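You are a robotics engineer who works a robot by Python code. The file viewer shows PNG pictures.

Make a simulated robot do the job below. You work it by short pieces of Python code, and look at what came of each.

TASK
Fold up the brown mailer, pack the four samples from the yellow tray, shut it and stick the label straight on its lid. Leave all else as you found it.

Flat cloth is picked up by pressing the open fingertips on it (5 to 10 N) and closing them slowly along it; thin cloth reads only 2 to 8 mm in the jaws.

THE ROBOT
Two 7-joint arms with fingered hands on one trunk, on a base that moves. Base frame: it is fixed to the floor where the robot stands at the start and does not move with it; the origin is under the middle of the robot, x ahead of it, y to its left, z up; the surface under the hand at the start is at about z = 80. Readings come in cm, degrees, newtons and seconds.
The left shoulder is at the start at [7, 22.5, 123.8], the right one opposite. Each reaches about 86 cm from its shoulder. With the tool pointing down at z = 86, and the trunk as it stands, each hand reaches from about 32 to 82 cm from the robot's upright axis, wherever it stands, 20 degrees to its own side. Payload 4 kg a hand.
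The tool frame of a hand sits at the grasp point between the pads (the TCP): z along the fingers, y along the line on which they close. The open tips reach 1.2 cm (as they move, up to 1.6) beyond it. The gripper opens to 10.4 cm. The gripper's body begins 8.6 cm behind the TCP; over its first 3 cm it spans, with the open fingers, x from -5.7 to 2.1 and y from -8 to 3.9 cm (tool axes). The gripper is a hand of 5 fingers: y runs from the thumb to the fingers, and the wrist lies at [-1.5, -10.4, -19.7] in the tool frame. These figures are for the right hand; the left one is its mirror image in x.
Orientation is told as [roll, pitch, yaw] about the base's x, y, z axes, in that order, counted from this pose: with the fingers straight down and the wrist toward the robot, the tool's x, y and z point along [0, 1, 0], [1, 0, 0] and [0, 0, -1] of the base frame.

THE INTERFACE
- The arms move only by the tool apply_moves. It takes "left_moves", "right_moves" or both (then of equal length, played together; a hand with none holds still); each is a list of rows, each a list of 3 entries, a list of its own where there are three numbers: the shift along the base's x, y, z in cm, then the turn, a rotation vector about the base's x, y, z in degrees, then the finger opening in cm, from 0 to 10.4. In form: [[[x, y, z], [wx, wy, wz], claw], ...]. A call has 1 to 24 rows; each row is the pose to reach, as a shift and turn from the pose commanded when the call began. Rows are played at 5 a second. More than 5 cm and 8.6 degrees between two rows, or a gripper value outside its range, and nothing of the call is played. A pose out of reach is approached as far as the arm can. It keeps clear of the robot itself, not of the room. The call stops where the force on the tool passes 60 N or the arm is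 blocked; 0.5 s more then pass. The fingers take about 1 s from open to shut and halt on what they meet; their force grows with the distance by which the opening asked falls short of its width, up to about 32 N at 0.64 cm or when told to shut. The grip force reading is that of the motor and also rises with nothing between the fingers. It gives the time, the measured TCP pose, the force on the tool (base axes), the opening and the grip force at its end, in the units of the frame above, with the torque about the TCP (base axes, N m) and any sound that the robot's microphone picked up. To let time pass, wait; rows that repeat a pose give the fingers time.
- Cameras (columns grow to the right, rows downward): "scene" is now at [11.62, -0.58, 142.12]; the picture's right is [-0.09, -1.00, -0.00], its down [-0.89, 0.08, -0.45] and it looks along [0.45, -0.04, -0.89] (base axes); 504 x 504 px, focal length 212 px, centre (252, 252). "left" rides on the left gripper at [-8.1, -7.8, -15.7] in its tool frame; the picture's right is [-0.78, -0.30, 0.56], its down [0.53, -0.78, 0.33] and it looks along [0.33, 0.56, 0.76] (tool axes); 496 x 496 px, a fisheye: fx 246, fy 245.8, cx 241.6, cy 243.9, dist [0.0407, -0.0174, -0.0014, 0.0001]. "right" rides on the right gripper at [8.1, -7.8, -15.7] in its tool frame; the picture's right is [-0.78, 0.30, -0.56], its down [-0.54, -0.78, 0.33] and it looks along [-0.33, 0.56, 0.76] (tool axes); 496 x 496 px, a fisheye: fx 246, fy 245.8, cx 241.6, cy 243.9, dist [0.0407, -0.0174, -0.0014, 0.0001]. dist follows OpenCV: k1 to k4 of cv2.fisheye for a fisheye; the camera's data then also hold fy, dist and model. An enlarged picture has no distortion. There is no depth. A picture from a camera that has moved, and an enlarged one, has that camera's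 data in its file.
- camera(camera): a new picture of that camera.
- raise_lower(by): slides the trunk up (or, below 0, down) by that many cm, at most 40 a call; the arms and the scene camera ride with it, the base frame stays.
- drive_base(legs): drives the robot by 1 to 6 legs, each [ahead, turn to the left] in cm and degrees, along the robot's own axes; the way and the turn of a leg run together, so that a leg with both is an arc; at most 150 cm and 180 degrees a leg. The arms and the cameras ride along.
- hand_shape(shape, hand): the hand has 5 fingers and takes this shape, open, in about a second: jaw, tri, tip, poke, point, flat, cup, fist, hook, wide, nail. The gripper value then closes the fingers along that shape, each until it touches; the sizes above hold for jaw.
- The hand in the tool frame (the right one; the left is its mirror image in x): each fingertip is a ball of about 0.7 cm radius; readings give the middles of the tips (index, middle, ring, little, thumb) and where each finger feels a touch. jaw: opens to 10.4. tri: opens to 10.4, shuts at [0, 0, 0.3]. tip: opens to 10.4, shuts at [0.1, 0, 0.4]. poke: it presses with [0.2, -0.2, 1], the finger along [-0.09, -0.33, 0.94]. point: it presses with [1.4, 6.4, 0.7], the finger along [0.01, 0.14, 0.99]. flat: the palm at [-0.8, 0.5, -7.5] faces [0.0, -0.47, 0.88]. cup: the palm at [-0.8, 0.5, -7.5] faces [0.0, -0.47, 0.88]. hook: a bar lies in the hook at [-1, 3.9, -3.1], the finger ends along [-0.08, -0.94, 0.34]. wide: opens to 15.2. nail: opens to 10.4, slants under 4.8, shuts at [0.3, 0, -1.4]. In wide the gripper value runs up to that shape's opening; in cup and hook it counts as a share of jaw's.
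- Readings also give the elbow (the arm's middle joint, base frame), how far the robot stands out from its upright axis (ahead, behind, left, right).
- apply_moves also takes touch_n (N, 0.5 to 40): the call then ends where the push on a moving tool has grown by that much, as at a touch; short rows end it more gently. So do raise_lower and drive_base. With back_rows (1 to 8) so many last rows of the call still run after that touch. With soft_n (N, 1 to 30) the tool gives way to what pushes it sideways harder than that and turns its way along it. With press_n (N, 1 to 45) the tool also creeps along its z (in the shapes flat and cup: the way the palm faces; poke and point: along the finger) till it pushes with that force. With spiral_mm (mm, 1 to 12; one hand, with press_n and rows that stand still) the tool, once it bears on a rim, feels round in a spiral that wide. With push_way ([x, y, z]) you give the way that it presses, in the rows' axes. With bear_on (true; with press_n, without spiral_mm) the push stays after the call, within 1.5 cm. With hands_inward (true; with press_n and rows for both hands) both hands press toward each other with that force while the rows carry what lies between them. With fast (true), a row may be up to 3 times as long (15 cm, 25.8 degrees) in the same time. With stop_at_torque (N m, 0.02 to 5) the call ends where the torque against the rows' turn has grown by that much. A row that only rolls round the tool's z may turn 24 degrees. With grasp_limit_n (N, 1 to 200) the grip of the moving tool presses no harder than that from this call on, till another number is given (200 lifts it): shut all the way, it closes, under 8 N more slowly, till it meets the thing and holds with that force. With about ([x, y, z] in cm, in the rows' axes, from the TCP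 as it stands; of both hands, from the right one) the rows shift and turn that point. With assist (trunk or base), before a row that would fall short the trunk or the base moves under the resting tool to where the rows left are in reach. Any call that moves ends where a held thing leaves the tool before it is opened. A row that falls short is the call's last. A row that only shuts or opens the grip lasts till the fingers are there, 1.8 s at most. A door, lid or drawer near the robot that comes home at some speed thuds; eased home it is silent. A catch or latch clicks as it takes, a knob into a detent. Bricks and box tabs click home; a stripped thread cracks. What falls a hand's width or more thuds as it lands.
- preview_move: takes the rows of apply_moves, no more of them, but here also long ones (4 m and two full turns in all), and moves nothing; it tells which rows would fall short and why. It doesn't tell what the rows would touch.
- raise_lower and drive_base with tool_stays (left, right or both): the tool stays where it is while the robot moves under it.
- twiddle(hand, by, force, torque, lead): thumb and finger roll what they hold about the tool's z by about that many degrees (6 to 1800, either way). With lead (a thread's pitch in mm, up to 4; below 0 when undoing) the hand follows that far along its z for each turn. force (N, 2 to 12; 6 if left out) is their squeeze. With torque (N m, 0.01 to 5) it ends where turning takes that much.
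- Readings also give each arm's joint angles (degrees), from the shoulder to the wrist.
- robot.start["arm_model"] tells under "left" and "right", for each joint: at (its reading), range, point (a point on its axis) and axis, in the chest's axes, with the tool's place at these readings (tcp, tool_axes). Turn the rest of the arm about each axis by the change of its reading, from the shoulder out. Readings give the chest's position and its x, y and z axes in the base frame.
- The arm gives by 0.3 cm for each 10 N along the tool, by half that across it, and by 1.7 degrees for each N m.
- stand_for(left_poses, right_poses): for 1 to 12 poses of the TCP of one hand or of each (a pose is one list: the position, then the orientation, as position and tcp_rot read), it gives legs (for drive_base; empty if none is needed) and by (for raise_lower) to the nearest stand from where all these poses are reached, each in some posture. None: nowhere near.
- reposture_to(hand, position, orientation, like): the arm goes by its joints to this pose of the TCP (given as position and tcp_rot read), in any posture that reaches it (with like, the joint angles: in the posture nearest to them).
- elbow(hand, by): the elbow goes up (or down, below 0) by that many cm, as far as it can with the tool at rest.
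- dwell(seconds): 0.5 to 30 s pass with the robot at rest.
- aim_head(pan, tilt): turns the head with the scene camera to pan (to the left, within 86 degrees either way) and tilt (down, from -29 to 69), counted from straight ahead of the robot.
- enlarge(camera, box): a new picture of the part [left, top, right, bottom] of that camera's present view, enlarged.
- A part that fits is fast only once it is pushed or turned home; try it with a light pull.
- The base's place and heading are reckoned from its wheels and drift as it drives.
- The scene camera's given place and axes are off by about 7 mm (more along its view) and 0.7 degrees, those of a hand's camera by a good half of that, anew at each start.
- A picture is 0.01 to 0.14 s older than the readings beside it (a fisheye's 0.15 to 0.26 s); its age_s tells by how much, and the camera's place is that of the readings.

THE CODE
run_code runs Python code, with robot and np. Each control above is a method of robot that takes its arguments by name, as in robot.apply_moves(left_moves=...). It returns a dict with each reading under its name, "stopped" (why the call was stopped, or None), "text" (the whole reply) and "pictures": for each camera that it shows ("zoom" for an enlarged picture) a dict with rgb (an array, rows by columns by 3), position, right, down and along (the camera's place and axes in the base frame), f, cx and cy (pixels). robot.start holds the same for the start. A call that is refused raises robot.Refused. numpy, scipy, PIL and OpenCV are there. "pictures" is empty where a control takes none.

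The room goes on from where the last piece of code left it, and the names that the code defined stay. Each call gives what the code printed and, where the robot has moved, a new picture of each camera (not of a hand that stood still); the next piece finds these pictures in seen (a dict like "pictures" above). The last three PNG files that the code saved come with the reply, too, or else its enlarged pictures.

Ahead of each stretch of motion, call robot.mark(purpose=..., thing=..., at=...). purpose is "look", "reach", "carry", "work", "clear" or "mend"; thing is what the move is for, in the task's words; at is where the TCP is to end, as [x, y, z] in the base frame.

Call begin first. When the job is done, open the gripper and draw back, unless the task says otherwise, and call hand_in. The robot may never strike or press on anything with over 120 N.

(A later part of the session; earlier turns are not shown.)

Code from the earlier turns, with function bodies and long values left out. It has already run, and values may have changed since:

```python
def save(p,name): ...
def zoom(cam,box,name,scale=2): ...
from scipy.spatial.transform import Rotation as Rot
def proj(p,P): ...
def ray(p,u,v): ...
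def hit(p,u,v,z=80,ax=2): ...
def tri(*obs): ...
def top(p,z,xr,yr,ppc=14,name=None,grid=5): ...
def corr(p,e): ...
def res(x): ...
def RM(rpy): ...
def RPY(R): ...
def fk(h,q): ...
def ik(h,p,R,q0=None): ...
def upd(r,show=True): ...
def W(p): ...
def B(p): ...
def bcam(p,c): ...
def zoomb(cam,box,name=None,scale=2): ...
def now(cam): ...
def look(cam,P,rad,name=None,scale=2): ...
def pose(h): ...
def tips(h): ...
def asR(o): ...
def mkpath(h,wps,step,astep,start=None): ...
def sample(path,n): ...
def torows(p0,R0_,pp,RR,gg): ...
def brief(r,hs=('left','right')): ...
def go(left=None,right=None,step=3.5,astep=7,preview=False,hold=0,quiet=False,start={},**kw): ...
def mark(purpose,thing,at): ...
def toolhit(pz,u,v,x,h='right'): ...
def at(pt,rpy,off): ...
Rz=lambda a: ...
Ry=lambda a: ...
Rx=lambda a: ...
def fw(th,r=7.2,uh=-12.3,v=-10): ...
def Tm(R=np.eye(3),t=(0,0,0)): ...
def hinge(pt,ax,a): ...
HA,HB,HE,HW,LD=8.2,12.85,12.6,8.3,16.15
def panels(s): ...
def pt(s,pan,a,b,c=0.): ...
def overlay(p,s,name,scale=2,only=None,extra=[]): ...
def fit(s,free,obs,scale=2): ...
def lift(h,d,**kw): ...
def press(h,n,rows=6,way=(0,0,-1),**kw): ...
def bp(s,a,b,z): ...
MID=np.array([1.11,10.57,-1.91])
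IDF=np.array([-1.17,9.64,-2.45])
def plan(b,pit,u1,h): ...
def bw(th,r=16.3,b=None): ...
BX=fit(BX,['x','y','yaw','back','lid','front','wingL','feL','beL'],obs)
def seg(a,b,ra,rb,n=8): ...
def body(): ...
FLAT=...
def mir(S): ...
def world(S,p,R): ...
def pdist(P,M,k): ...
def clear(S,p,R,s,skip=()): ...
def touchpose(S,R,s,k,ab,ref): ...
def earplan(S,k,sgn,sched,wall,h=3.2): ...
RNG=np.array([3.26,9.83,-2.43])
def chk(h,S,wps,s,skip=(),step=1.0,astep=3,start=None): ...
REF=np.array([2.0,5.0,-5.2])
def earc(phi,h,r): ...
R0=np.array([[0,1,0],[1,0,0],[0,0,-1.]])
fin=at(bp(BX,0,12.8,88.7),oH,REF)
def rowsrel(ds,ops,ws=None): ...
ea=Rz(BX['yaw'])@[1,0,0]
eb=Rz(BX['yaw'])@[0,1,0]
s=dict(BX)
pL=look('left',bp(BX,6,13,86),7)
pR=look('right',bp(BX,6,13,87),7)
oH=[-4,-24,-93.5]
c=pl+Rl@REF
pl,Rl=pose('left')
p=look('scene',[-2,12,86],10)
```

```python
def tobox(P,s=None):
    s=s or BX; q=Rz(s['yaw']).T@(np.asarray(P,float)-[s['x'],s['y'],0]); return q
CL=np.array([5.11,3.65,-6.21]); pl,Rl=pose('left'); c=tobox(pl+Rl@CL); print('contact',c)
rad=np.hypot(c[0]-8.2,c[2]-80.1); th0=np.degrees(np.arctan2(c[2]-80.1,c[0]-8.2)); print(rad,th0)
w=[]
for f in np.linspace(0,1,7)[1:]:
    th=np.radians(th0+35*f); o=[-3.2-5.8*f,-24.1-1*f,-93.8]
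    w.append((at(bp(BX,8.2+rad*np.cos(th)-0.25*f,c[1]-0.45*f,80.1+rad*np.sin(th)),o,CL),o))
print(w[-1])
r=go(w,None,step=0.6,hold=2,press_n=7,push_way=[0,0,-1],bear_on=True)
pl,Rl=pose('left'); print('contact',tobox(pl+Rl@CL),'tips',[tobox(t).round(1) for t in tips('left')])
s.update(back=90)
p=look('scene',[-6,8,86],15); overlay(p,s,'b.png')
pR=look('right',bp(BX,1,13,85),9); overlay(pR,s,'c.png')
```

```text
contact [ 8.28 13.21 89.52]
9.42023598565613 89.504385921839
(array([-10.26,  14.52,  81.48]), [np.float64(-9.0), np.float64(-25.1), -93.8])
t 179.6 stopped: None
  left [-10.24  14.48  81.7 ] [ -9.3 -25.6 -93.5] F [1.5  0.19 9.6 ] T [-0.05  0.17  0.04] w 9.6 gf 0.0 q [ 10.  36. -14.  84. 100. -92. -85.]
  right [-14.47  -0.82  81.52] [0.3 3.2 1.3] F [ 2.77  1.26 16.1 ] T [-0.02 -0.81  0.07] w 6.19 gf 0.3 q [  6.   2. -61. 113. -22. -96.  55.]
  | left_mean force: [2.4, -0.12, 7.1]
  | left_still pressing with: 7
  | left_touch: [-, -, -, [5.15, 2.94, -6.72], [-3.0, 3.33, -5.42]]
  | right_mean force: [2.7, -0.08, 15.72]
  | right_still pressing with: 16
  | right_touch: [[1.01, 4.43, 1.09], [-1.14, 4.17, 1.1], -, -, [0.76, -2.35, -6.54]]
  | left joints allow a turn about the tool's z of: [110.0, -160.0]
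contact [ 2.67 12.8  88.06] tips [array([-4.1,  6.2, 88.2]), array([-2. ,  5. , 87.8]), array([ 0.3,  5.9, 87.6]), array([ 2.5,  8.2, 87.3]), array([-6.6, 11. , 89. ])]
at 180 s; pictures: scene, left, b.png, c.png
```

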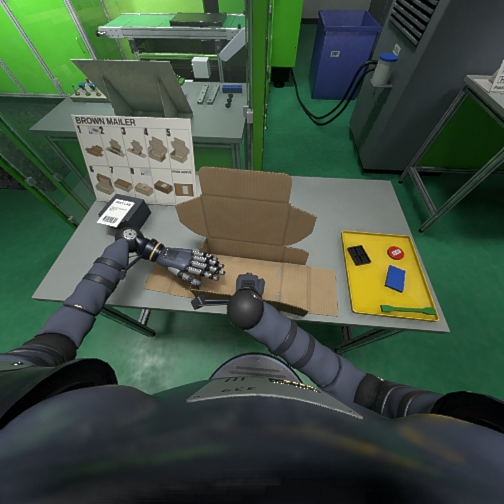

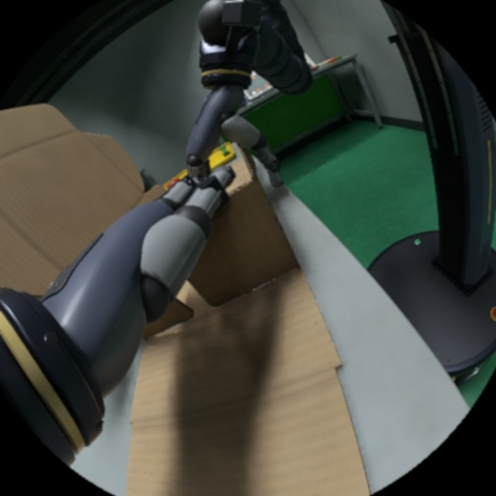

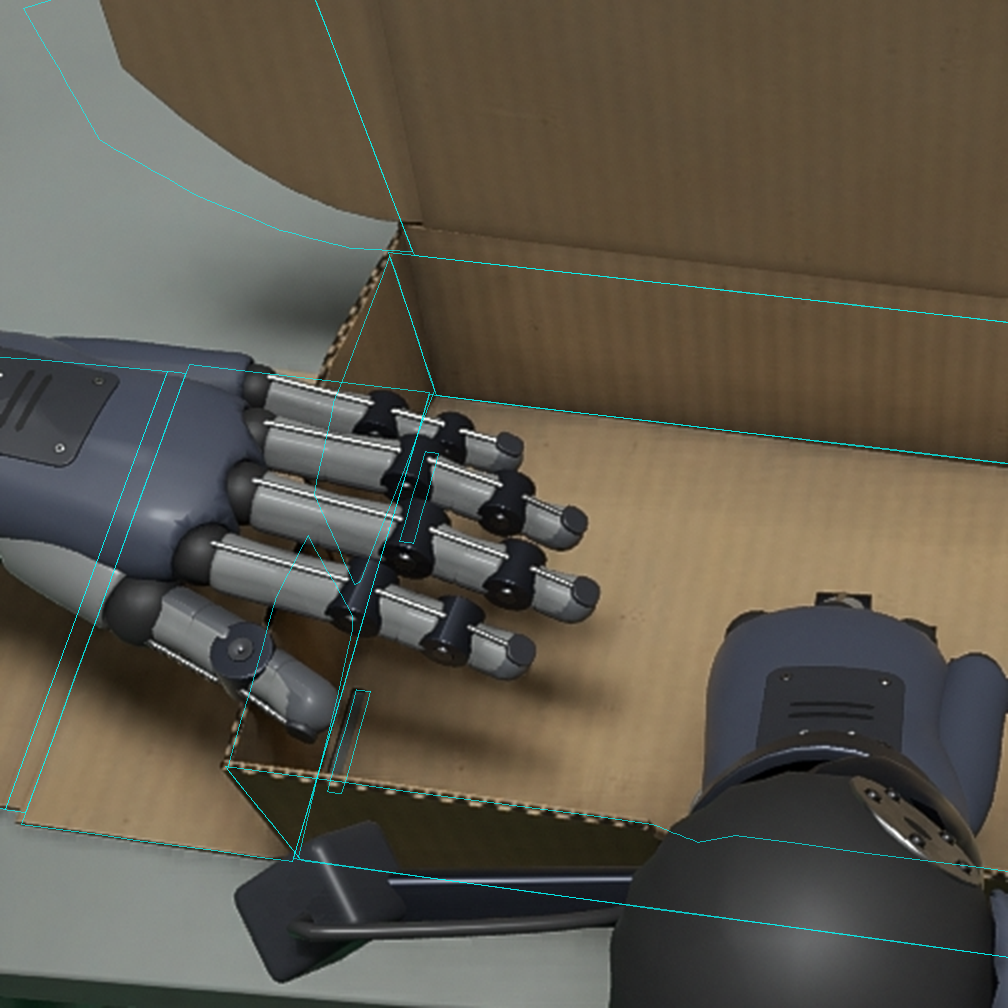

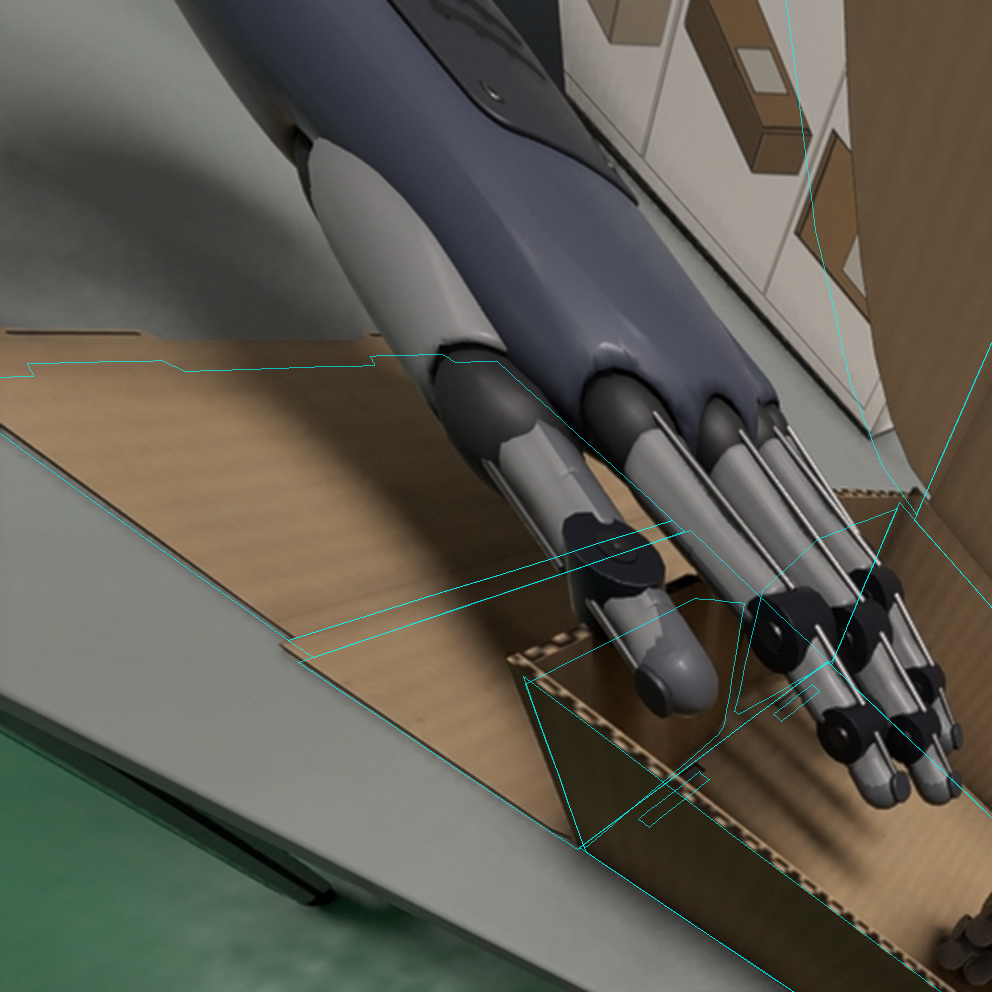

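```python
CT=np.array([-3.0,3.33,-5.42]); CL=np.array([5.15,2.94,-6.72])
pl,Rl=pose('left'); ct=pl+Rl@CT; print('thumb',tobox(ct),'little',tobox(pl+Rl@CL))
o1=[-11.8,-26,-94.5]; o2=[-15,-27,-103]
w=[(at(ct-0.1*ea,o1,CT),o1),(at(ct-0.75*ea-0.25*eb,o2,CT),o2)]
for p_,o in w: print(tobox(p_+asR(o)@CL))
r=go(w,None,step=0.5,astep=1.6,hold=3,press_n=16,push_way=[0,0,-1],bear_on=True)
pl,Rl=pose('left'); print('thumb',tobox(pl+Rl@CT),'little',tobox(pl+Rl@CL))
p=look('scene',[-6,8,86],15); overlay(p,s,'b.png')
pL=look('left',bp(BX,0,13,82),8); overlay(pL,s,'c.png')
```

```text
thumb [-5.46 13.31 88.4 ] little [ 2.79 13.65 88.2 ]
[ 2.68 13.34 87.87]
[ 1.88 11.67 87.46]
t 182.7 stopped: None
  left [-11.39  13.82  81.46] [ -15.5  -27.  -103.1] F [ 2.3  0.3 15.5] T [-0.03  0.21 -0.07] w 9.6 gf 0.1 q [  18.   34.  -21.   76.  100. -103.  -87.]
  right [-14.52  -0.83  81.52] [0.3 3.2 1.4] F [ 1.48  1.43 15.9 ] T [-0.03 -0.78  0.07] w 6.28 gf 0.0 q [  6.   2. -61. 113. -22. -96.  55.]
  | left_mean force: [3.06, -0.47, 15.4]
  | left_still pressing with: 16
  | left_touch: [-, -, -, [5.32, 2.99, -6.98], [-3.19, 3.33, -5.36]]
  | right_mean force: [2.35, 0.31, 15.63]
  | right_still pressing with: 16
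  | right_touch: [[1.06, 4.56, 1.09], [-1.16, 4.31, 1.14], -, -, [0.72, -2.36, -6.59]]
  | left joints allow a turn about the tool's z of: [100.0, -230.0]
thumb [-5.94 13.07 88.34] little [ 2.13 11.63 87.34]
at 183 s; pictures: scene, left, b.png, c.png
```

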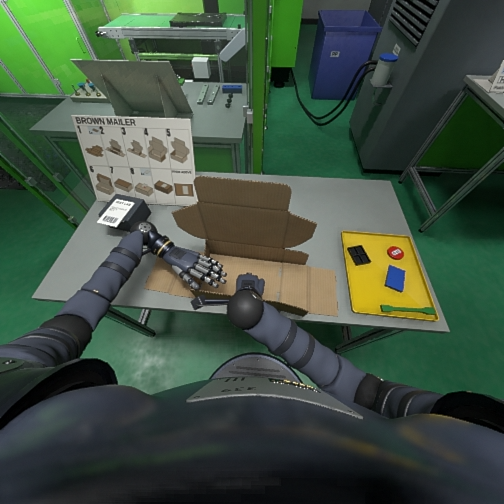

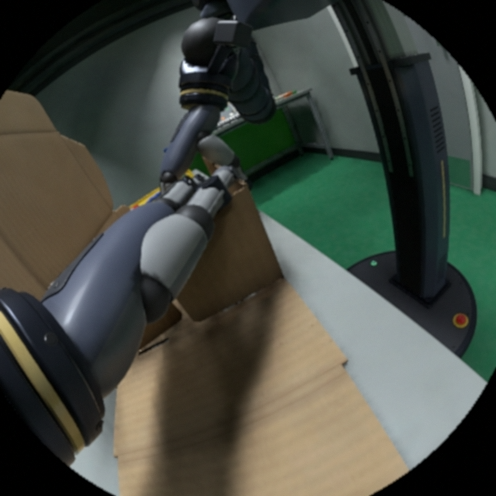

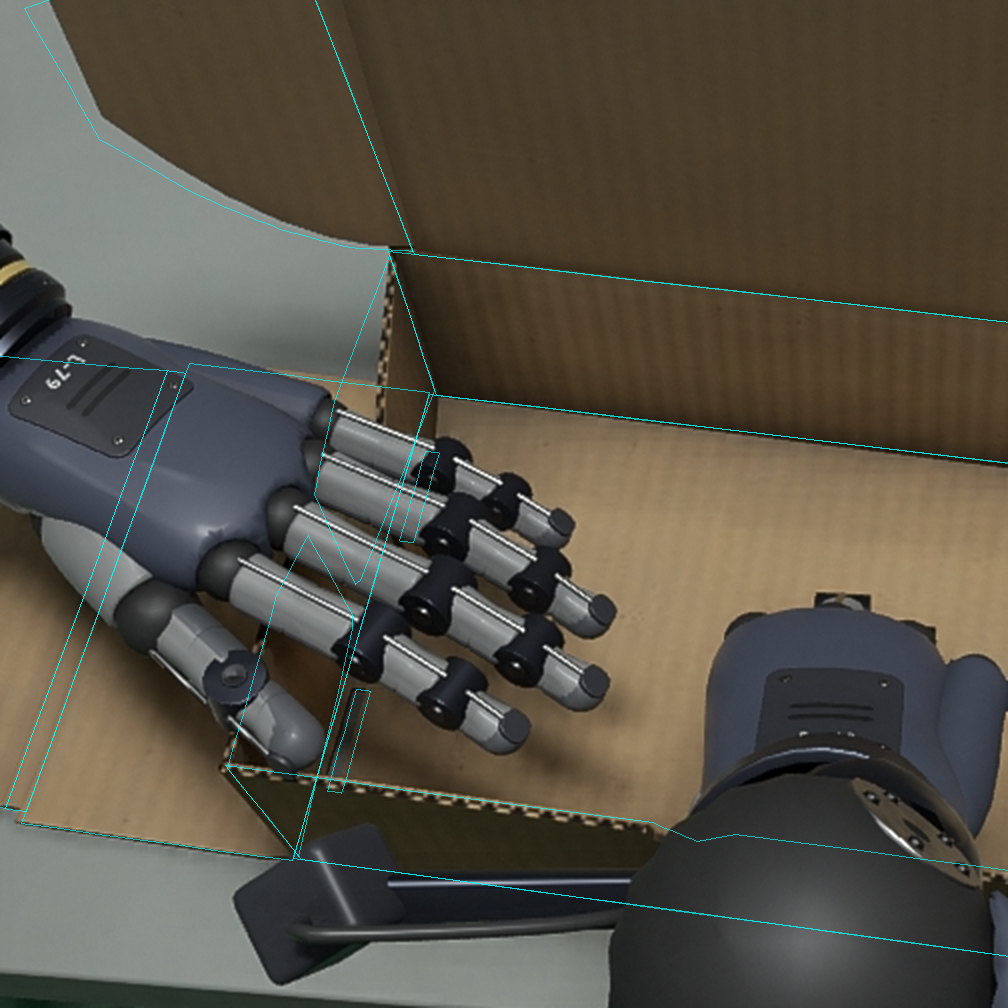

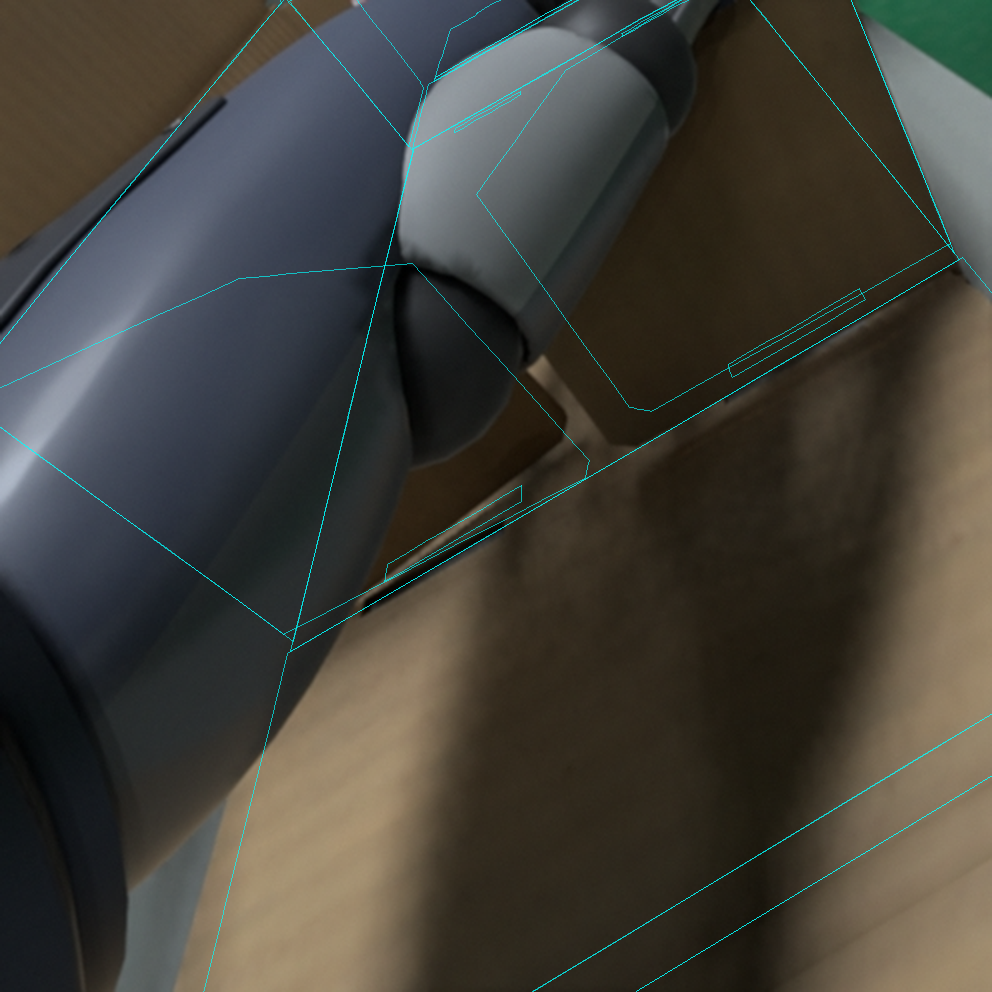

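```python
BX.update(front=88,back=90,beL=102,feL=87,lid=2,wingL=8)
pS=look('scene',[-8,-16,85],14); overlay(pS,BX,'b.png')
def earplan2(S,k,sgn,sched,s0,h=3.6,pitch=-8):
    out=[]
    for psi,yaw,rr,ref in sched:
        s=dict(s0); s[k]=psi
        o=[0,pitch,yaw+s0['yaw']]; side=1 if k[-1]=='L' else -1
        p,j,q=touchpose(S,o,s,k,(sgn*(8.2+h),side*(HE+rr)),ref)
        print(psi,p,'contact',j//12,j%12,q[:2]-[sgn*8.2,side*HE],clear(S,p,o,s,skip=(k,))); out.append((p,o))
    return out
mx=np.array([-1,1,1]); MIDr,IDFr,RNGr=MID*mx,IDF*mx,RNG*mx
sb=[(0,92,5.3,IDFr),(22,92,5.3,IDFr),(45,92,5.3,IDFr),(65,90,5.3,IDFr),(90,86,5.5,MIDr),(112,79,5.5,MIDr),(132,71,5.5,MIDr),(147,63,5.5,MIDr),(160,55,5.5,MIDr)]
wbR=earplan2(FLAT,'beR',1,sb,BX)
s=dict(BX); s['beR']=86
sf=[(-5,80,4.6,RNGr),(20,80,4.9,RNGr),(45,82,5.3,RNGr),(65,85,5.3,MIDr),(90,90,4.8,MIDr),(110,96,4.3,IDFr),(130,101,4.8,IDFr),(146,105,5.0,IDFr),(160,108,5.0,IDFr)]
wfR=earplan2(FLAT,'feR',-1,sf,s)
```

```text
0 [  1.14 -27.14  79.93] contact 0 0 [ 3.6 -5.3] {'table': 2.5, 'sideR': 2.8, 'spR': 3.9, 'inR': 4.1}
22 [ -0.9  -26.94  79.93] contact 0 0 [ 3.6 -5.3] {'sideR': 2.5, 'table': 2.5, 'back': 3.4, 'spR': 3.8}
45 [ -2.79 -25.93  79.93] contact 0 0 [ 3.6 -5.3] {'sideR': 2.4, 'table': 2.5, 'back': 2.6, 'floor': 3.6}
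65 [ -4.32 -24.54  79.93] contact 0 0 [ 3.6 -5.3] {'back': 2.0, 'sideR': 2.4, 'table': 2.5, 'floor': 2.8}
90 [ -8.27 -23.03  80.34] contact 1 0 [ 3.6 -5.5] {'sideR': 2.8, 'floor': 2.8, 'table': 2.9, 'back': 3.0}
112 [ -9.24 -20.55  80.34] contact 1 0 [ 3.6 -5.5] {'back': 2.4, 'floor': 2.8, 'table': 2.9, 'sideR': 3.1}
132 [ -9.74 -18.3   80.34] contact 2 0 [ 4.01 -3.21] {'back': 1.4, 'floor': 2.8, 'table': 2.9, 'wingR': 3.4}
147 [-10.19 -16.6   80.34] contact 2 0 [ 4.01 -3.24] {'back': 1.0, 'floor': 2.8, 'feR': 2.9, 'table': 2.9}
160 [-10.42 -14.98  80.34] contact 2 0 [ 4.01 -3.28] {'back': 0.7, 'feR': 2.5, 'front': 2.7, 'floor': 2.8}
-5 [-25.64 -24.06  79.81] contact 3 0 [-4.57 -7.17] {'table': 2.4, 'sideR': 4.0, 'spR': 4.4, 'front': 4.6}
20 [-22.11 -25.03  79.94] contact 3 0 [-4.57 -8.1 ] {'table': 2.5, 'sideR': 2.8, 'front': 3.4, 'spR': 3.9}
45 [-18.97 -24.64  80.03] contact 2 0 [-3.6 -5.3] {'sideR': 2.5, 'front': 2.6, 'table': 2.6, 'floor': 3.6}
65 [-15.14 -24.74  80.49] contact 1 0 [-3.6 -5.3] {'sideR': 2.9, 'table': 3.1, 'beR': 3.4, 'front': 3.5}
90 [-13.78 -22.79  80.5 ] contact 1 0 [-3.6 -4.8] {'beR': 1.4, 'front': 2.3, 'sideR': 2.9, 'floor': 3.0}
110 [-10.74 -20.68  80.09] contact 1 0 [-3.12 -6.74] {'beR': -0.8, 'floor': 2.5, 'table': 2.7, 'sideR': 3.0}
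130 [-10.08 -18.34  80.08] contact 0 0 [-3.6 -4.8] {'beR': -0.7, 'front': 2.4, 'floor': 2.5, 'table': 2.7}
146 [-10.11 -16.88  80.05] contact 0 0 [-3.6 -5. ] {'beR': -0.8, 'front': 1.4, 'floor': 2.5, 'table': 2.7}
160 [-10.6  -15.92  80.02] contact 0 0 [-3.6 -5. ] {'beR': -0.9, 'front': 0.5, 'floor': 2.4, 'table': 2.6}
at 183 s; pictures: b.png
```

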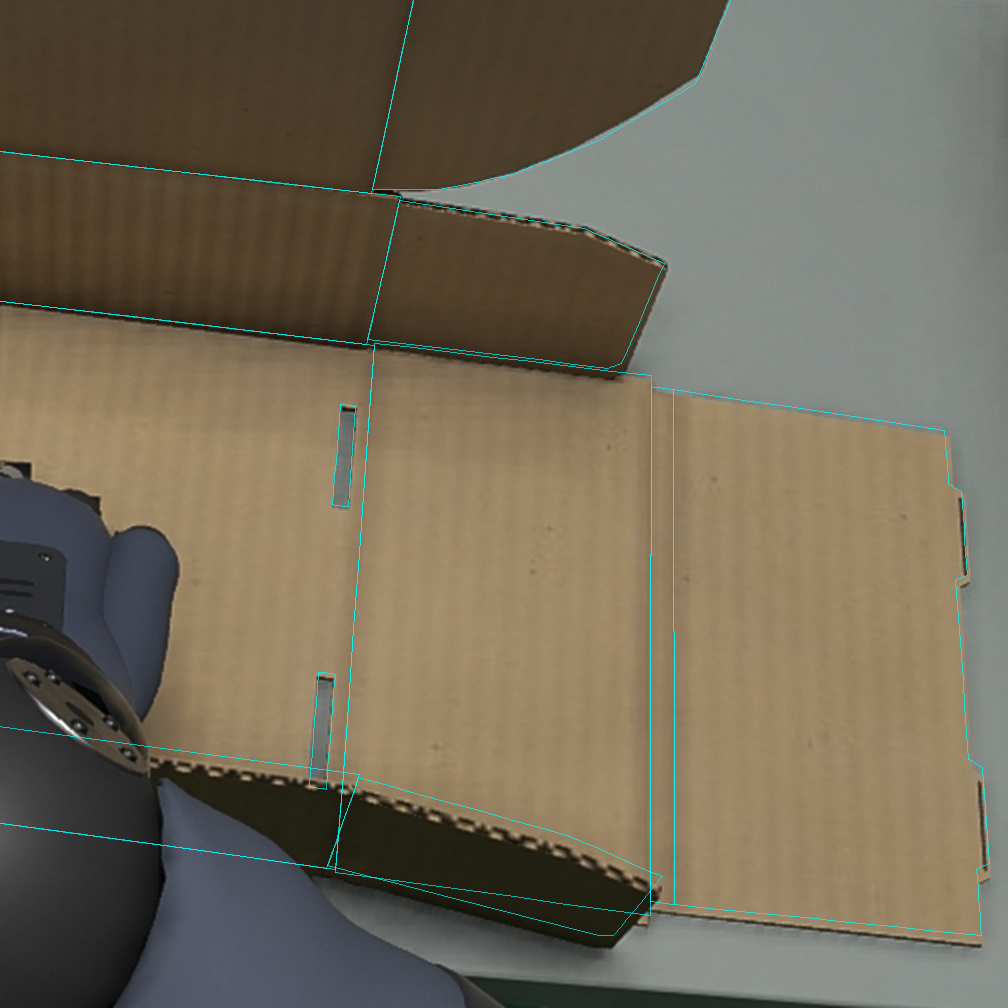

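```python
def ori(yaw,slope,rho): return Rz(yaw)@Ry(slope)@Rx(rho)@Ry(-30.5)@R0
print(RPY(ori(90,22.5,0)))
def earplan3(S,k,sgn,sched,s0):
    out=[]
    for psi,yaw,rho,rr,h,ref in sched:
        s=dict(s0); s[k]=psi
        o=ori(yaw+s0['yaw'],22.5,rho); side=1 if k[-1]=='L' else -1
        p,j,q=touchpose(S,o,s,k,(sgn*(8.2+h),side*(HE+rr)),ref)
        print(psi,p,RPY(o).round(0),'contact',j//12,j%12,q[:2]-[sgn*8.2,side*HE],clear(S,p,o,s,skip=(k,))); out.append((p,o))
    return out
s=dict(BX); s['beR']=86; s['front']=87
sf=[(-7,80,30,4.2,3.0,RNGr),(20,80,30,4.8,3.0,RNGr),(45,82,32,5.2,3.0,RNGr),(65,85,35,5.0,4.0,MIDr),(90,91,40,5.0,4.2,MIDr),(112,97,42,5.2,4.2,MIDr),(131,102,42,5.6,4.2,MIDr),(147,106,42,6.0,4.2,MIDr),(160,108,42,6.2,4.2,MIDr)]
wfR=earplan3(FLAT,'feR',-1,sf,s)
sb=[(0,92,0,5.3,3.6,IDFr),(22,92,0,5.3,3.6,IDFr),(45,92,0,5.3,3.6,IDFr),(65,90,0,5.3,3.6,IDFr),(90,86,0,5.5,3.6,MIDr),(112,77,0,5.8,3.6,MIDr),(132,68,0,6.2,3.6,MIDr),(147,61,0,6.6,3.6,MIDr),(159,55,0,6.8,3.6,MIDr)]
wbR=earplan3(FLAT,'beR',1,sb,BX)
```

```text
[ 0. -8. 90.]
-7 [-28.28 -21.91  81.54] [28. -4. 62.] contact 3 0 [-2.92 -7.12] {'table': 2.2, 'sideR': 2.5, 'spR': 3.1, 'inR': 3.4}
20 [-24.42 -23.09  81.75] [28. -4. 62.] contact 2 0 [-3.  -4.8] {'sideR': 2.2, 'spR': 2.3, 'table': 2.4, 'front': 2.5}
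45 [-22.05 -22.86  82.07] [29. -4. 63.] contact 2 0 [-3.  -5.2] {'front': 2.2, 'sideR': 2.3, 'table': 2.5, 'spR': 2.6}
65 [-19.16 -23.31  82.71] [32. -3. 65.] contact 1 0 [-4. -5.] {'sideR': 2.5, 'table': 2.7, 'spR': 2.8, 'inR': 3.1}
90 [-17.71 -21.74  83.37] [36. -2. 68.] contact 1 0 [-4.2 -5. ] {'beR': 2.0, 'sideR': 2.5, 'table': 2.7, 'front': 2.8}
112 [-16.64 -20.24  83.55] [38. -1. 74.] contact 0 0 [-6.1  -3.54] {'beR': 1.2, 'sideR': 2.4, 'table': 2.6, 'floor': 2.7}
131 [-15.79 -19.06  83.54] [38. -1. 79.] contact 0 0 [-6.1  -3.99] {'beR': -0.5, 'sideR': 2.4, 'floor': 2.4, 'front': 2.5}
147 [-15.46 -17.86  83.52] [38. -1. 83.] contact 0 0 [-6.09 -4.5 ] {'beR': -0.6, 'front': 1.8, 'floor': 2.4, 'table': 2.5}
160 [-15.77 -16.91  83.48] [38. -1. 85.] contact 0 0 [-6.09 -4.86] {'beR': -0.6, 'front': 1.3, 'floor': 2.3, 'table': 2.5}
0 [  1.14 -27.14  79.93] [ 0. -8. 89.] contact 0 0 [ 3.6 -5.3] {'table': 2.5, 'sideR': 2.8, 'spR': 3.9, 'inR': 4.1}
22 [ -0.9  -26.94  79.93] [ 0. -8. 89.] contact 0 0 [ 3.6 -5.3] {'sideR': 2.5, 'table': 2.5, 'back': 3.4, 'spR': 3.8}
45 [ -2.79 -25.93  79.93] [ 0. -8. 89.] contact 0 0 [ 3.6 -5.3] {'sideR': 2.4, 'table': 2.5, 'back': 2.6, 'floor': 3.6}
65 [ -4.32 -24.54  79.93] [ 0. -8. 86.] contact 0 0 [ 3.6 -5.3] {'back': 2.0, 'sideR': 2.4, 'table': 2.5, 'floor': 2.8}
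90 [ -8.27 -23.03  80.34] [ 0. -8. 82.] contact 1 0 [ 3.6 -5.5] {'sideR': 2.8, 'floor': 2.8, 'table': 2.9, 'back': 3.0}
112 [ -9.85 -20.29  80.34] [ 0. -8. 74.] contact 1 0 [ 3.6 -5.8] {'back': 2.7, 'floor': 2.8, 'table': 2.9, 'sideR': 3.1}
132 [-10.63 -17.46  80.34] [-0. -8. 65.] contact 1 0 [ 3.6 -6.2] {'back': 1.7, 'feR': 2.6, 'floor': 2.8, 'table': 2.9}
147 [-10.94 -15.39  80.34] [ 0. -8. 58.] contact 2 0 [ 4.01 -4.32] {'back': 1.5, 'feR': 2.0, 'front': 2.6, 'floor': 2.8}
159 [-10.86 -13.78  80.34] [ 0. -8. 52.] contact 2 0 [ 4.01 -4.57] {'back': 1.2, 'feR': 1.8, 'front': 1.8, 'floor': 2.8}
at 183 s; pictures: none, as the robot has not moved
```

```python
res=[]
for yaw in (84,88,92,96,100):
  for rho in (35,45,55,65):
    for rr in (5,6,6.8):
      for h in (3.6,4.2):
        t=dict(s); t['feR']=160; o=ori(yaw-3.5,22.5,rho)
        p_,j,q=touchpose(FLAT,o,t,'feR',(-(8.2+h),-(HE+rr)),MIDr); c=clear(FLAT,p_,o,t,skip=('feR',))
        res.append((min(c.values()),yaw,rho,rr,h,j//12,j%12,(q[:2]+[8.2,HE]).round(1).tolist(),c))
res.sort(key=lambda x:-x[0])
for x in res[:22]: print(x)
```

```text
(1.6, 88, 55, 6.8, 4.2, np.int64(0), np.int64(0), [-6.4, -6.2], {'front': 1.6, 'floor': 1.7, 'beR': 1.9, 'table': 1.9})
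(1.5, 84, 55, 6.8, 4.2, np.int64(0), np.int64(0), [-6.4, -6.2], {'front': 1.5, 'floor': 1.7, 'table': 1.9, 'sideR': 2.0})
(1.5, 88, 55, 6, 4.2, np.int64(0), np.int64(0), [-6.4, -5.4], {'front': 1.5, 'floor': 1.7, 'sideR': 1.8, 'table': 1.9})
(1.5, 92, 55, 6, 4.2, np.int64(0), np.int64(0), [-6.4, -5.3], {'front': 1.5, 'floor': 1.7, 'beR': 1.7, 'sideR': 1.8})
(1.5, 92, 55, 6.8, 4.2, np.int64(0), np.int64(0), [-6.4, -6.1], {'beR': 1.5, 'front': 1.7, 'floor': 1.7, 'table': 1.9})
(1.4, 84, 55, 6, 4.2, np.int64(0), np.int64(0), [-6.4, -5.4], {'front': 1.4, 'floor': 1.7, 'sideR': 1.7, 'table': 1.9})
(1.4, 92, 55, 5, 4.2, np.int64(0), np.int64(0), [-6.4, -4.3], {'front': 1.4, 'sideR': 1.7, 'floor': 1.7, 'table': 1.9})
(1.4, 96, 55, 5, 4.2, np.int64(0), np.int64(0), [-6.4, -4.2], {'front': 1.4, 'floor': 1.7, 'sideR': 1.7, 'beR': 1.8})
(1.4, 96, 55, 6, 4.2, np.int64(0), np.int64(0), [-6.4, -5.2], {'beR': 1.4, 'front': 1.7, 'floor': 1.7, 'table': 1.9})
(1.4, 100, 55, 5, 4.2, np.int64(0), np.int64(0), [-6.4, -4.1], {'front': 1.4, 'beR': 1.5, 'floor': 1.7, 'sideR': 1.7})
(1.3, 84, 65, 6, 4.2, np.int64(0), np.int64(0), [-6.6, -5.6], {'floor': 1.3, 'sideR': 1.4, 'front': 1.4, 'table': 1.5})
(1.3, 84, 65, 6.8, 4.2, np.int64(0), np.int64(0), [-6.6, -6.4], {'floor': 1.3, 'table': 1.5, 'front': 1.6, 'sideR': 1.6})
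(1.3, 88, 55, 5, 4.2, np.int64(0), np.int64(0), [-6.4, -4.4], {'front': 1.3, 'sideR': 1.7, 'floor': 1.7, 'table': 1.9})
(1.3, 88, 65, 5, 4.2, np.int64(0), np.int64(0), [-6.6, -4.5], {'sideR': 1.3, 'floor': 1.3, 'front': 1.4, 'table': 1.5})
(1.3, 88, 65, 6, 4.2, np.int64(0), np.int64(0), [-6.6, -5.5], {'floor': 1.3, 'sideR': 1.4, 'table': 1.5, 'front': 1.7})
(1.3, 88, 65, 6.8, 4.2, np.int64(0), np.int64(0), [-6.6, -6.3], {'floor': 1.3, 'table': 1.5, 'sideR': 1.7, 'front': 2.0})
(1.3, 92, 65, 5, 4.2, np.int64(0), np.int64(0), [-6.6, -4.5], {'sideR': 1.3, 'floor': 1.3, 'table': 1.5, 'front': 1.5})
(1.3, 92, 65, 6, 4.2, np.int64(0), np.int64(0), [-6.6, -5.5], {'floor': 1.3, 'sideR': 1.4, 'table': 1.5, 'front': 1.8})
(1.3, 92, 65, 6.8, 4.2, np.int64(0), np.int64(0), [-6.6, -6.3], {'floor': 1.3, 'table': 1.5, 'sideR': 1.8, 'front': 2.1})
(1.3, 96, 65, 5, 4.2, np.int64(0), np.int64(0), [-6.6, -4.4], {'sideR': 1.3, 'floor': 1.3, 'front': 1.5, 'table': 1.5})
(1.3, 96, 65, 6, 4.2, np.int64(0), np.int64(0), [-6.6, -5.4], {'floor': 1.3, 'sideR': 1.5, 'table': 1.5, 'front': 1.8})
(1.3, 96, 65, 6.8, 4.2, np.int64(0), np.int64(0), [-6.6, -6.2], {'floor': 1.3, 'table': 1.5, 'sideR': 1.8, 'beR': 2.0})
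at 183 s; pictures: none, as the robot has not moved
```

```python
sf=[(-7,84,50,5.6,4.2,MIDr),(20,84,52,5.6,4.2,MIDr),(45,85,55,5.6,4.2,MIDr),(68,87,55,5.6,4.2,MIDr),(90,88,55,5.6,4.2,MIDr),(112,89,55,5.9,4.2,MIDr),(131,90,55,6.1,4.2,MIDr),(147,90,55,6.3,4.2,MIDr),(160,90,55,6.4,4.2,MIDr)]
wfR=earplan3(FLAT,'feR',-1,sf,s)
pr=pose('right')[0]
wout=[(pr+[-0.9,0,2.0],[0,3,1],9.5,2.0),(pr+[-1.5,-0.5,7.0],[0,3,3],10.4),(pr+[-1.0,-4,10.3],[0,2,14]),((-12,-19,92),[0,-3,48]),((-4,-34,87.5),[0,-8,86])]
win=[((2.6,-34.2,82.2),[0,-8,89]),((3.2,-30,80.3),[0,-8,89]),((2.4,-27.4,79.95),[0,-8,89],None,2.5)]
r=go(None,wout+win+wbR,preview=True)
```

```text
-7 [-27.57 -24.44  83.88] [45.  2. 58.] contact 2 1 [-3.34 -7.74] {'table': 1.7, 'inR': 1.8, 'spR': 1.9, 'sideR': 2.0}
20 [-24.19 -25.    84.26] [47.  2. 57.] contact 2 0 [-2.96 -7.5 ] {'inR': 1.7, 'table': 1.8, 'spR': 2.0, 'sideR': 2.2}
45 [-21.4  -23.97  84.71] [49.  3. 57.] contact 1 0 [-4.2 -5.6] {'inR': 1.7, 'spR': 1.7, 'sideR': 1.8, 'table': 1.9}
68 [-19.52 -22.64  84.79] [49.  3. 59.] contact 1 0 [-4.2 -5.6] {'sideR': 1.8, 'table': 1.9, 'spR': 2.0, 'inR': 2.3}
90 [-18.54 -20.78  84.83] [49.  3. 60.] contact 1 0 [-4.2 -5.6] {'sideR': 1.8, 'table': 2.0, 'beR': 2.0, 'spR': 3.0}
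112 [-18.01 -18.85  84.84] [49.  3. 61.] contact 0 0 [-6.4  -4.69] {'beR': 1.1, 'sideR': 1.8, 'table': 2.0, 'floor': 2.4}
131 [-18.09 -17.26  84.82] [49.  3. 62.] contact 0 0 [-6.4  -5.01] {'beR': 0.6, 'sideR': 1.8, 'table': 2.0, 'floor': 2.1}
147 [-18.69 -15.79  84.79] [49.  3. 62.] contact 0 0 [-6.4  -5.41] {'beR': 0.8, 'floor': 1.7, 'sideR': 1.7, 'table': 1.9}
160 [-19.53 -14.73  84.74] [49.  3. 62.] contact 0 0 [-6.4  -5.73] {'front': 1.6, 'floor': 1.7, 'beR': 1.8, 'table': 1.9}
28 rows; every row is in reach
right fingertips at the last pose, as now bent (base frame): [[31.6, -13.0, 79.7], [32.6, -14.2, 79.8], [32.8, -16.2, 80.0], [33.8, -17.3, 81.3], [25.7, -18.1, 79.0]]
at 183 s; pictures: scene
```

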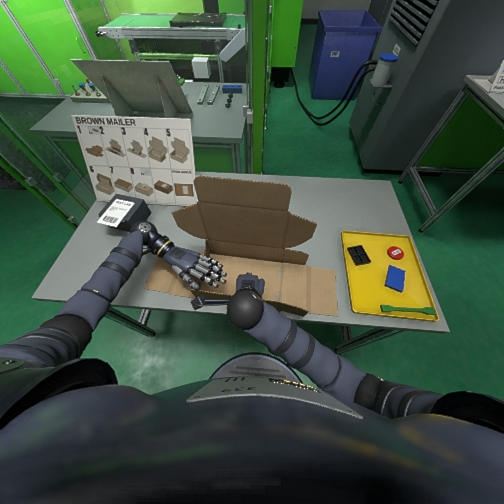

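```python
CT=np.array([-3.19,3.33,-5.36]); CL=np.array([5.32,2.99,-6.98])
pl,Rl=pose('left'); ct=pl+Rl@CT
R2=Rot.from_rotvec(np.radians(4.0)*eb).as_matrix()@Rl
print(tobox(at(ct,R2,CT)+R2@CL),RPY(R2))
mark('work','left ears of the mailer',at(ct,R2,CT))
r=go([(at(ct+0.05*ea,R2,CT),R2)],None,step=0.5,astep=1.4,hold=3,press_n=24,push_way=[0,0,-1],bear_on=True,quiet=True); brief(r,['left'])
pl,Rl=pose('left'); print('thumb',tobox(pl+Rl@CT),'little',tobox(pl+Rl@CL))
mark('reach','back right ear of the mailer',win[-1][0])
r=go(None,wout)
if not r['stopped']:
    upd(robot.hand_shape(shape='flat',hand='right'),False)
p=look('scene',[-8,-4,86],24); overlay(p,BX,'b.png')
```

```text
[ 2.29 11.64 86.95] [ -19.95  -27.6  -101.03]
t 184.5 stopped: None
  left [-11.93  13.84  81.36] [ -18.1  -27.2 -102.4] F [-1.24 -1.16 24.3 ] T [-0.15 -0.46 -0.15] w 9.6 gf 0.0 q [  18.   33.  -22.   75.  101. -104.  -86.]
  | left_mean force: [-1.81, -0.02, 24.11]
  | left_still pressing with: 24
  | left_touch: [-, -, -, [5.31, 2.99, -7.15], [-3.12, 3.39, -5.37]]
  | right_mean force: [3.19, 1.11, 14.8]
  | right_still pressing with: 16
  | right_touch: [[1.03, 4.62, 1.04], [-1.19, 4.26, 1.07], -, -, [0.76, -2.42, -6.67]]
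  | left joints allow a turn about the tool's z of: [90.0, -240.0]
thumb [-6.41 13.08 88.29] little [ 2.05 11.55 87.16]
t 188.8 stopped: None
  left [-11.87  13.8   81.31] [ -17.7  -27.3 -102.6] F [-3.47 -0.2  24.1 ] T [-0.1  -0.62 -0.16] w 9.6 gf 0.1 q [  18.   33.  -22.   75.  101. -104.  -86.]
  right [ -4.14 -34.32  86.35] [-0.4 -5.9 85.9] F [ 0.21 -0.77  0.4 ] T [ 0.02  0.01 -0.02] w 9.9 gf 0.2 q [ 18.  53. -24.  96.  96. -76. -72.]
  | left_still pressing with: 24
  | left_touch: [-, -, -, [5.29, 3.0, -7.17], [-3.38, 3.36, -5.35]]
  | right joints allow a turn about the tool's z of: [170.0, -130.0]
at 190 s; pictures: scene, right, left, b.png
```

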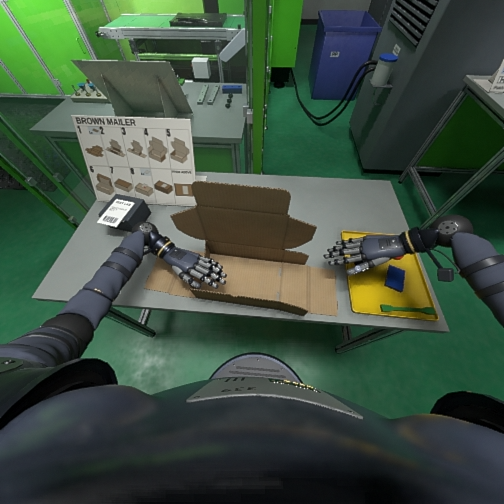

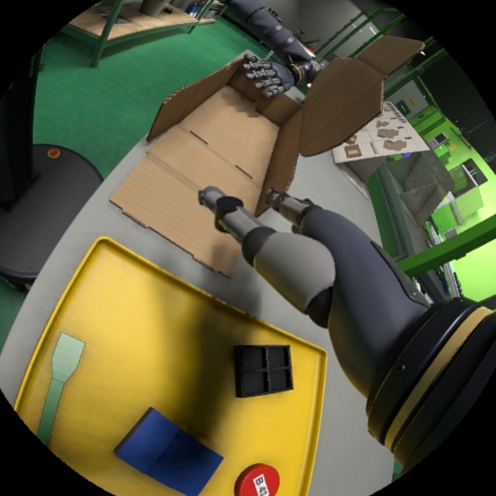

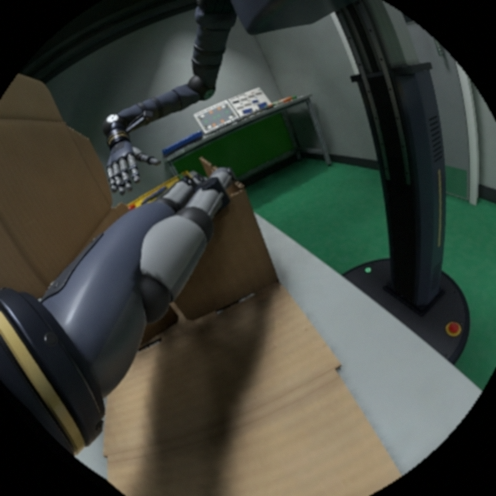

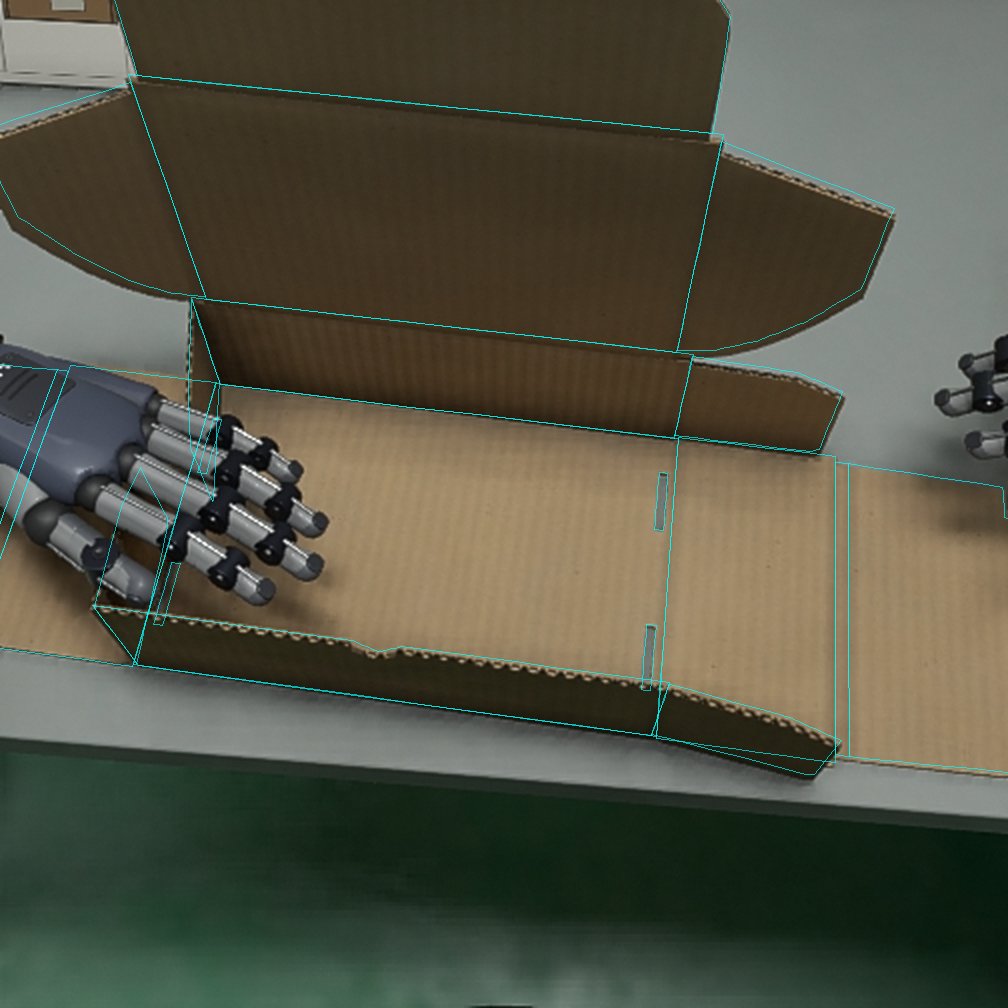

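```python
SAMP={'grid':[3,-39,81],'disc':[6,-51,81],'step':[-4,-49,81],'bar':[-13,-47,80.7]}
SP1={k:look('right',v,7 if k!='bar' else 10,'s1_%s.png'%k) for k,v in SAMP.items()}
BX.update(front=88,back=91)
r=go(None,win,quiet=True)
mark('work','back right ear of the mailer',wbR[-1][0])
r=go(None,wbR[:5],step=1.5)
s=dict(BX); s['beR']=90
p=look('scene',[-6,-12,84],15); overlay(p,s,'b.png')
```

```text
t 193.4 stopped: None
  left [-11.84  13.74  81.2 ] [ -18.2  -27.5 -102.3] F [-3.81  0.33 23.6 ] T [-0.22 -0.69 -0.08] w 9.6 gf 0.1 q [  18.   33.  -22.   75.  101. -104.  -86.]
  right [ -8.41 -23.1   80.36] [-0.2 -8.5 82. ] F [ 1.15 -1.97 -0.3 ] T [ 0.1   0.03 -0.15] w 0.0 gf 0.0 q [  9.  44. -30. 105.  80. -63. -60.]
  | left_still pressing with: 24
  | left_touch: [-, -, -, [5.29, 3.03, -7.1], [-2.95, 3.47, -5.37]]
  | right_touch: [-, [-0.67, 11.37, -1.68], -, -, -]
  | right joints allow a turn about the tool's z of: [130.0, -160.0]
at 193 s; pictures: scene, right, s1_step.png, s1_bar.png, b.png
```

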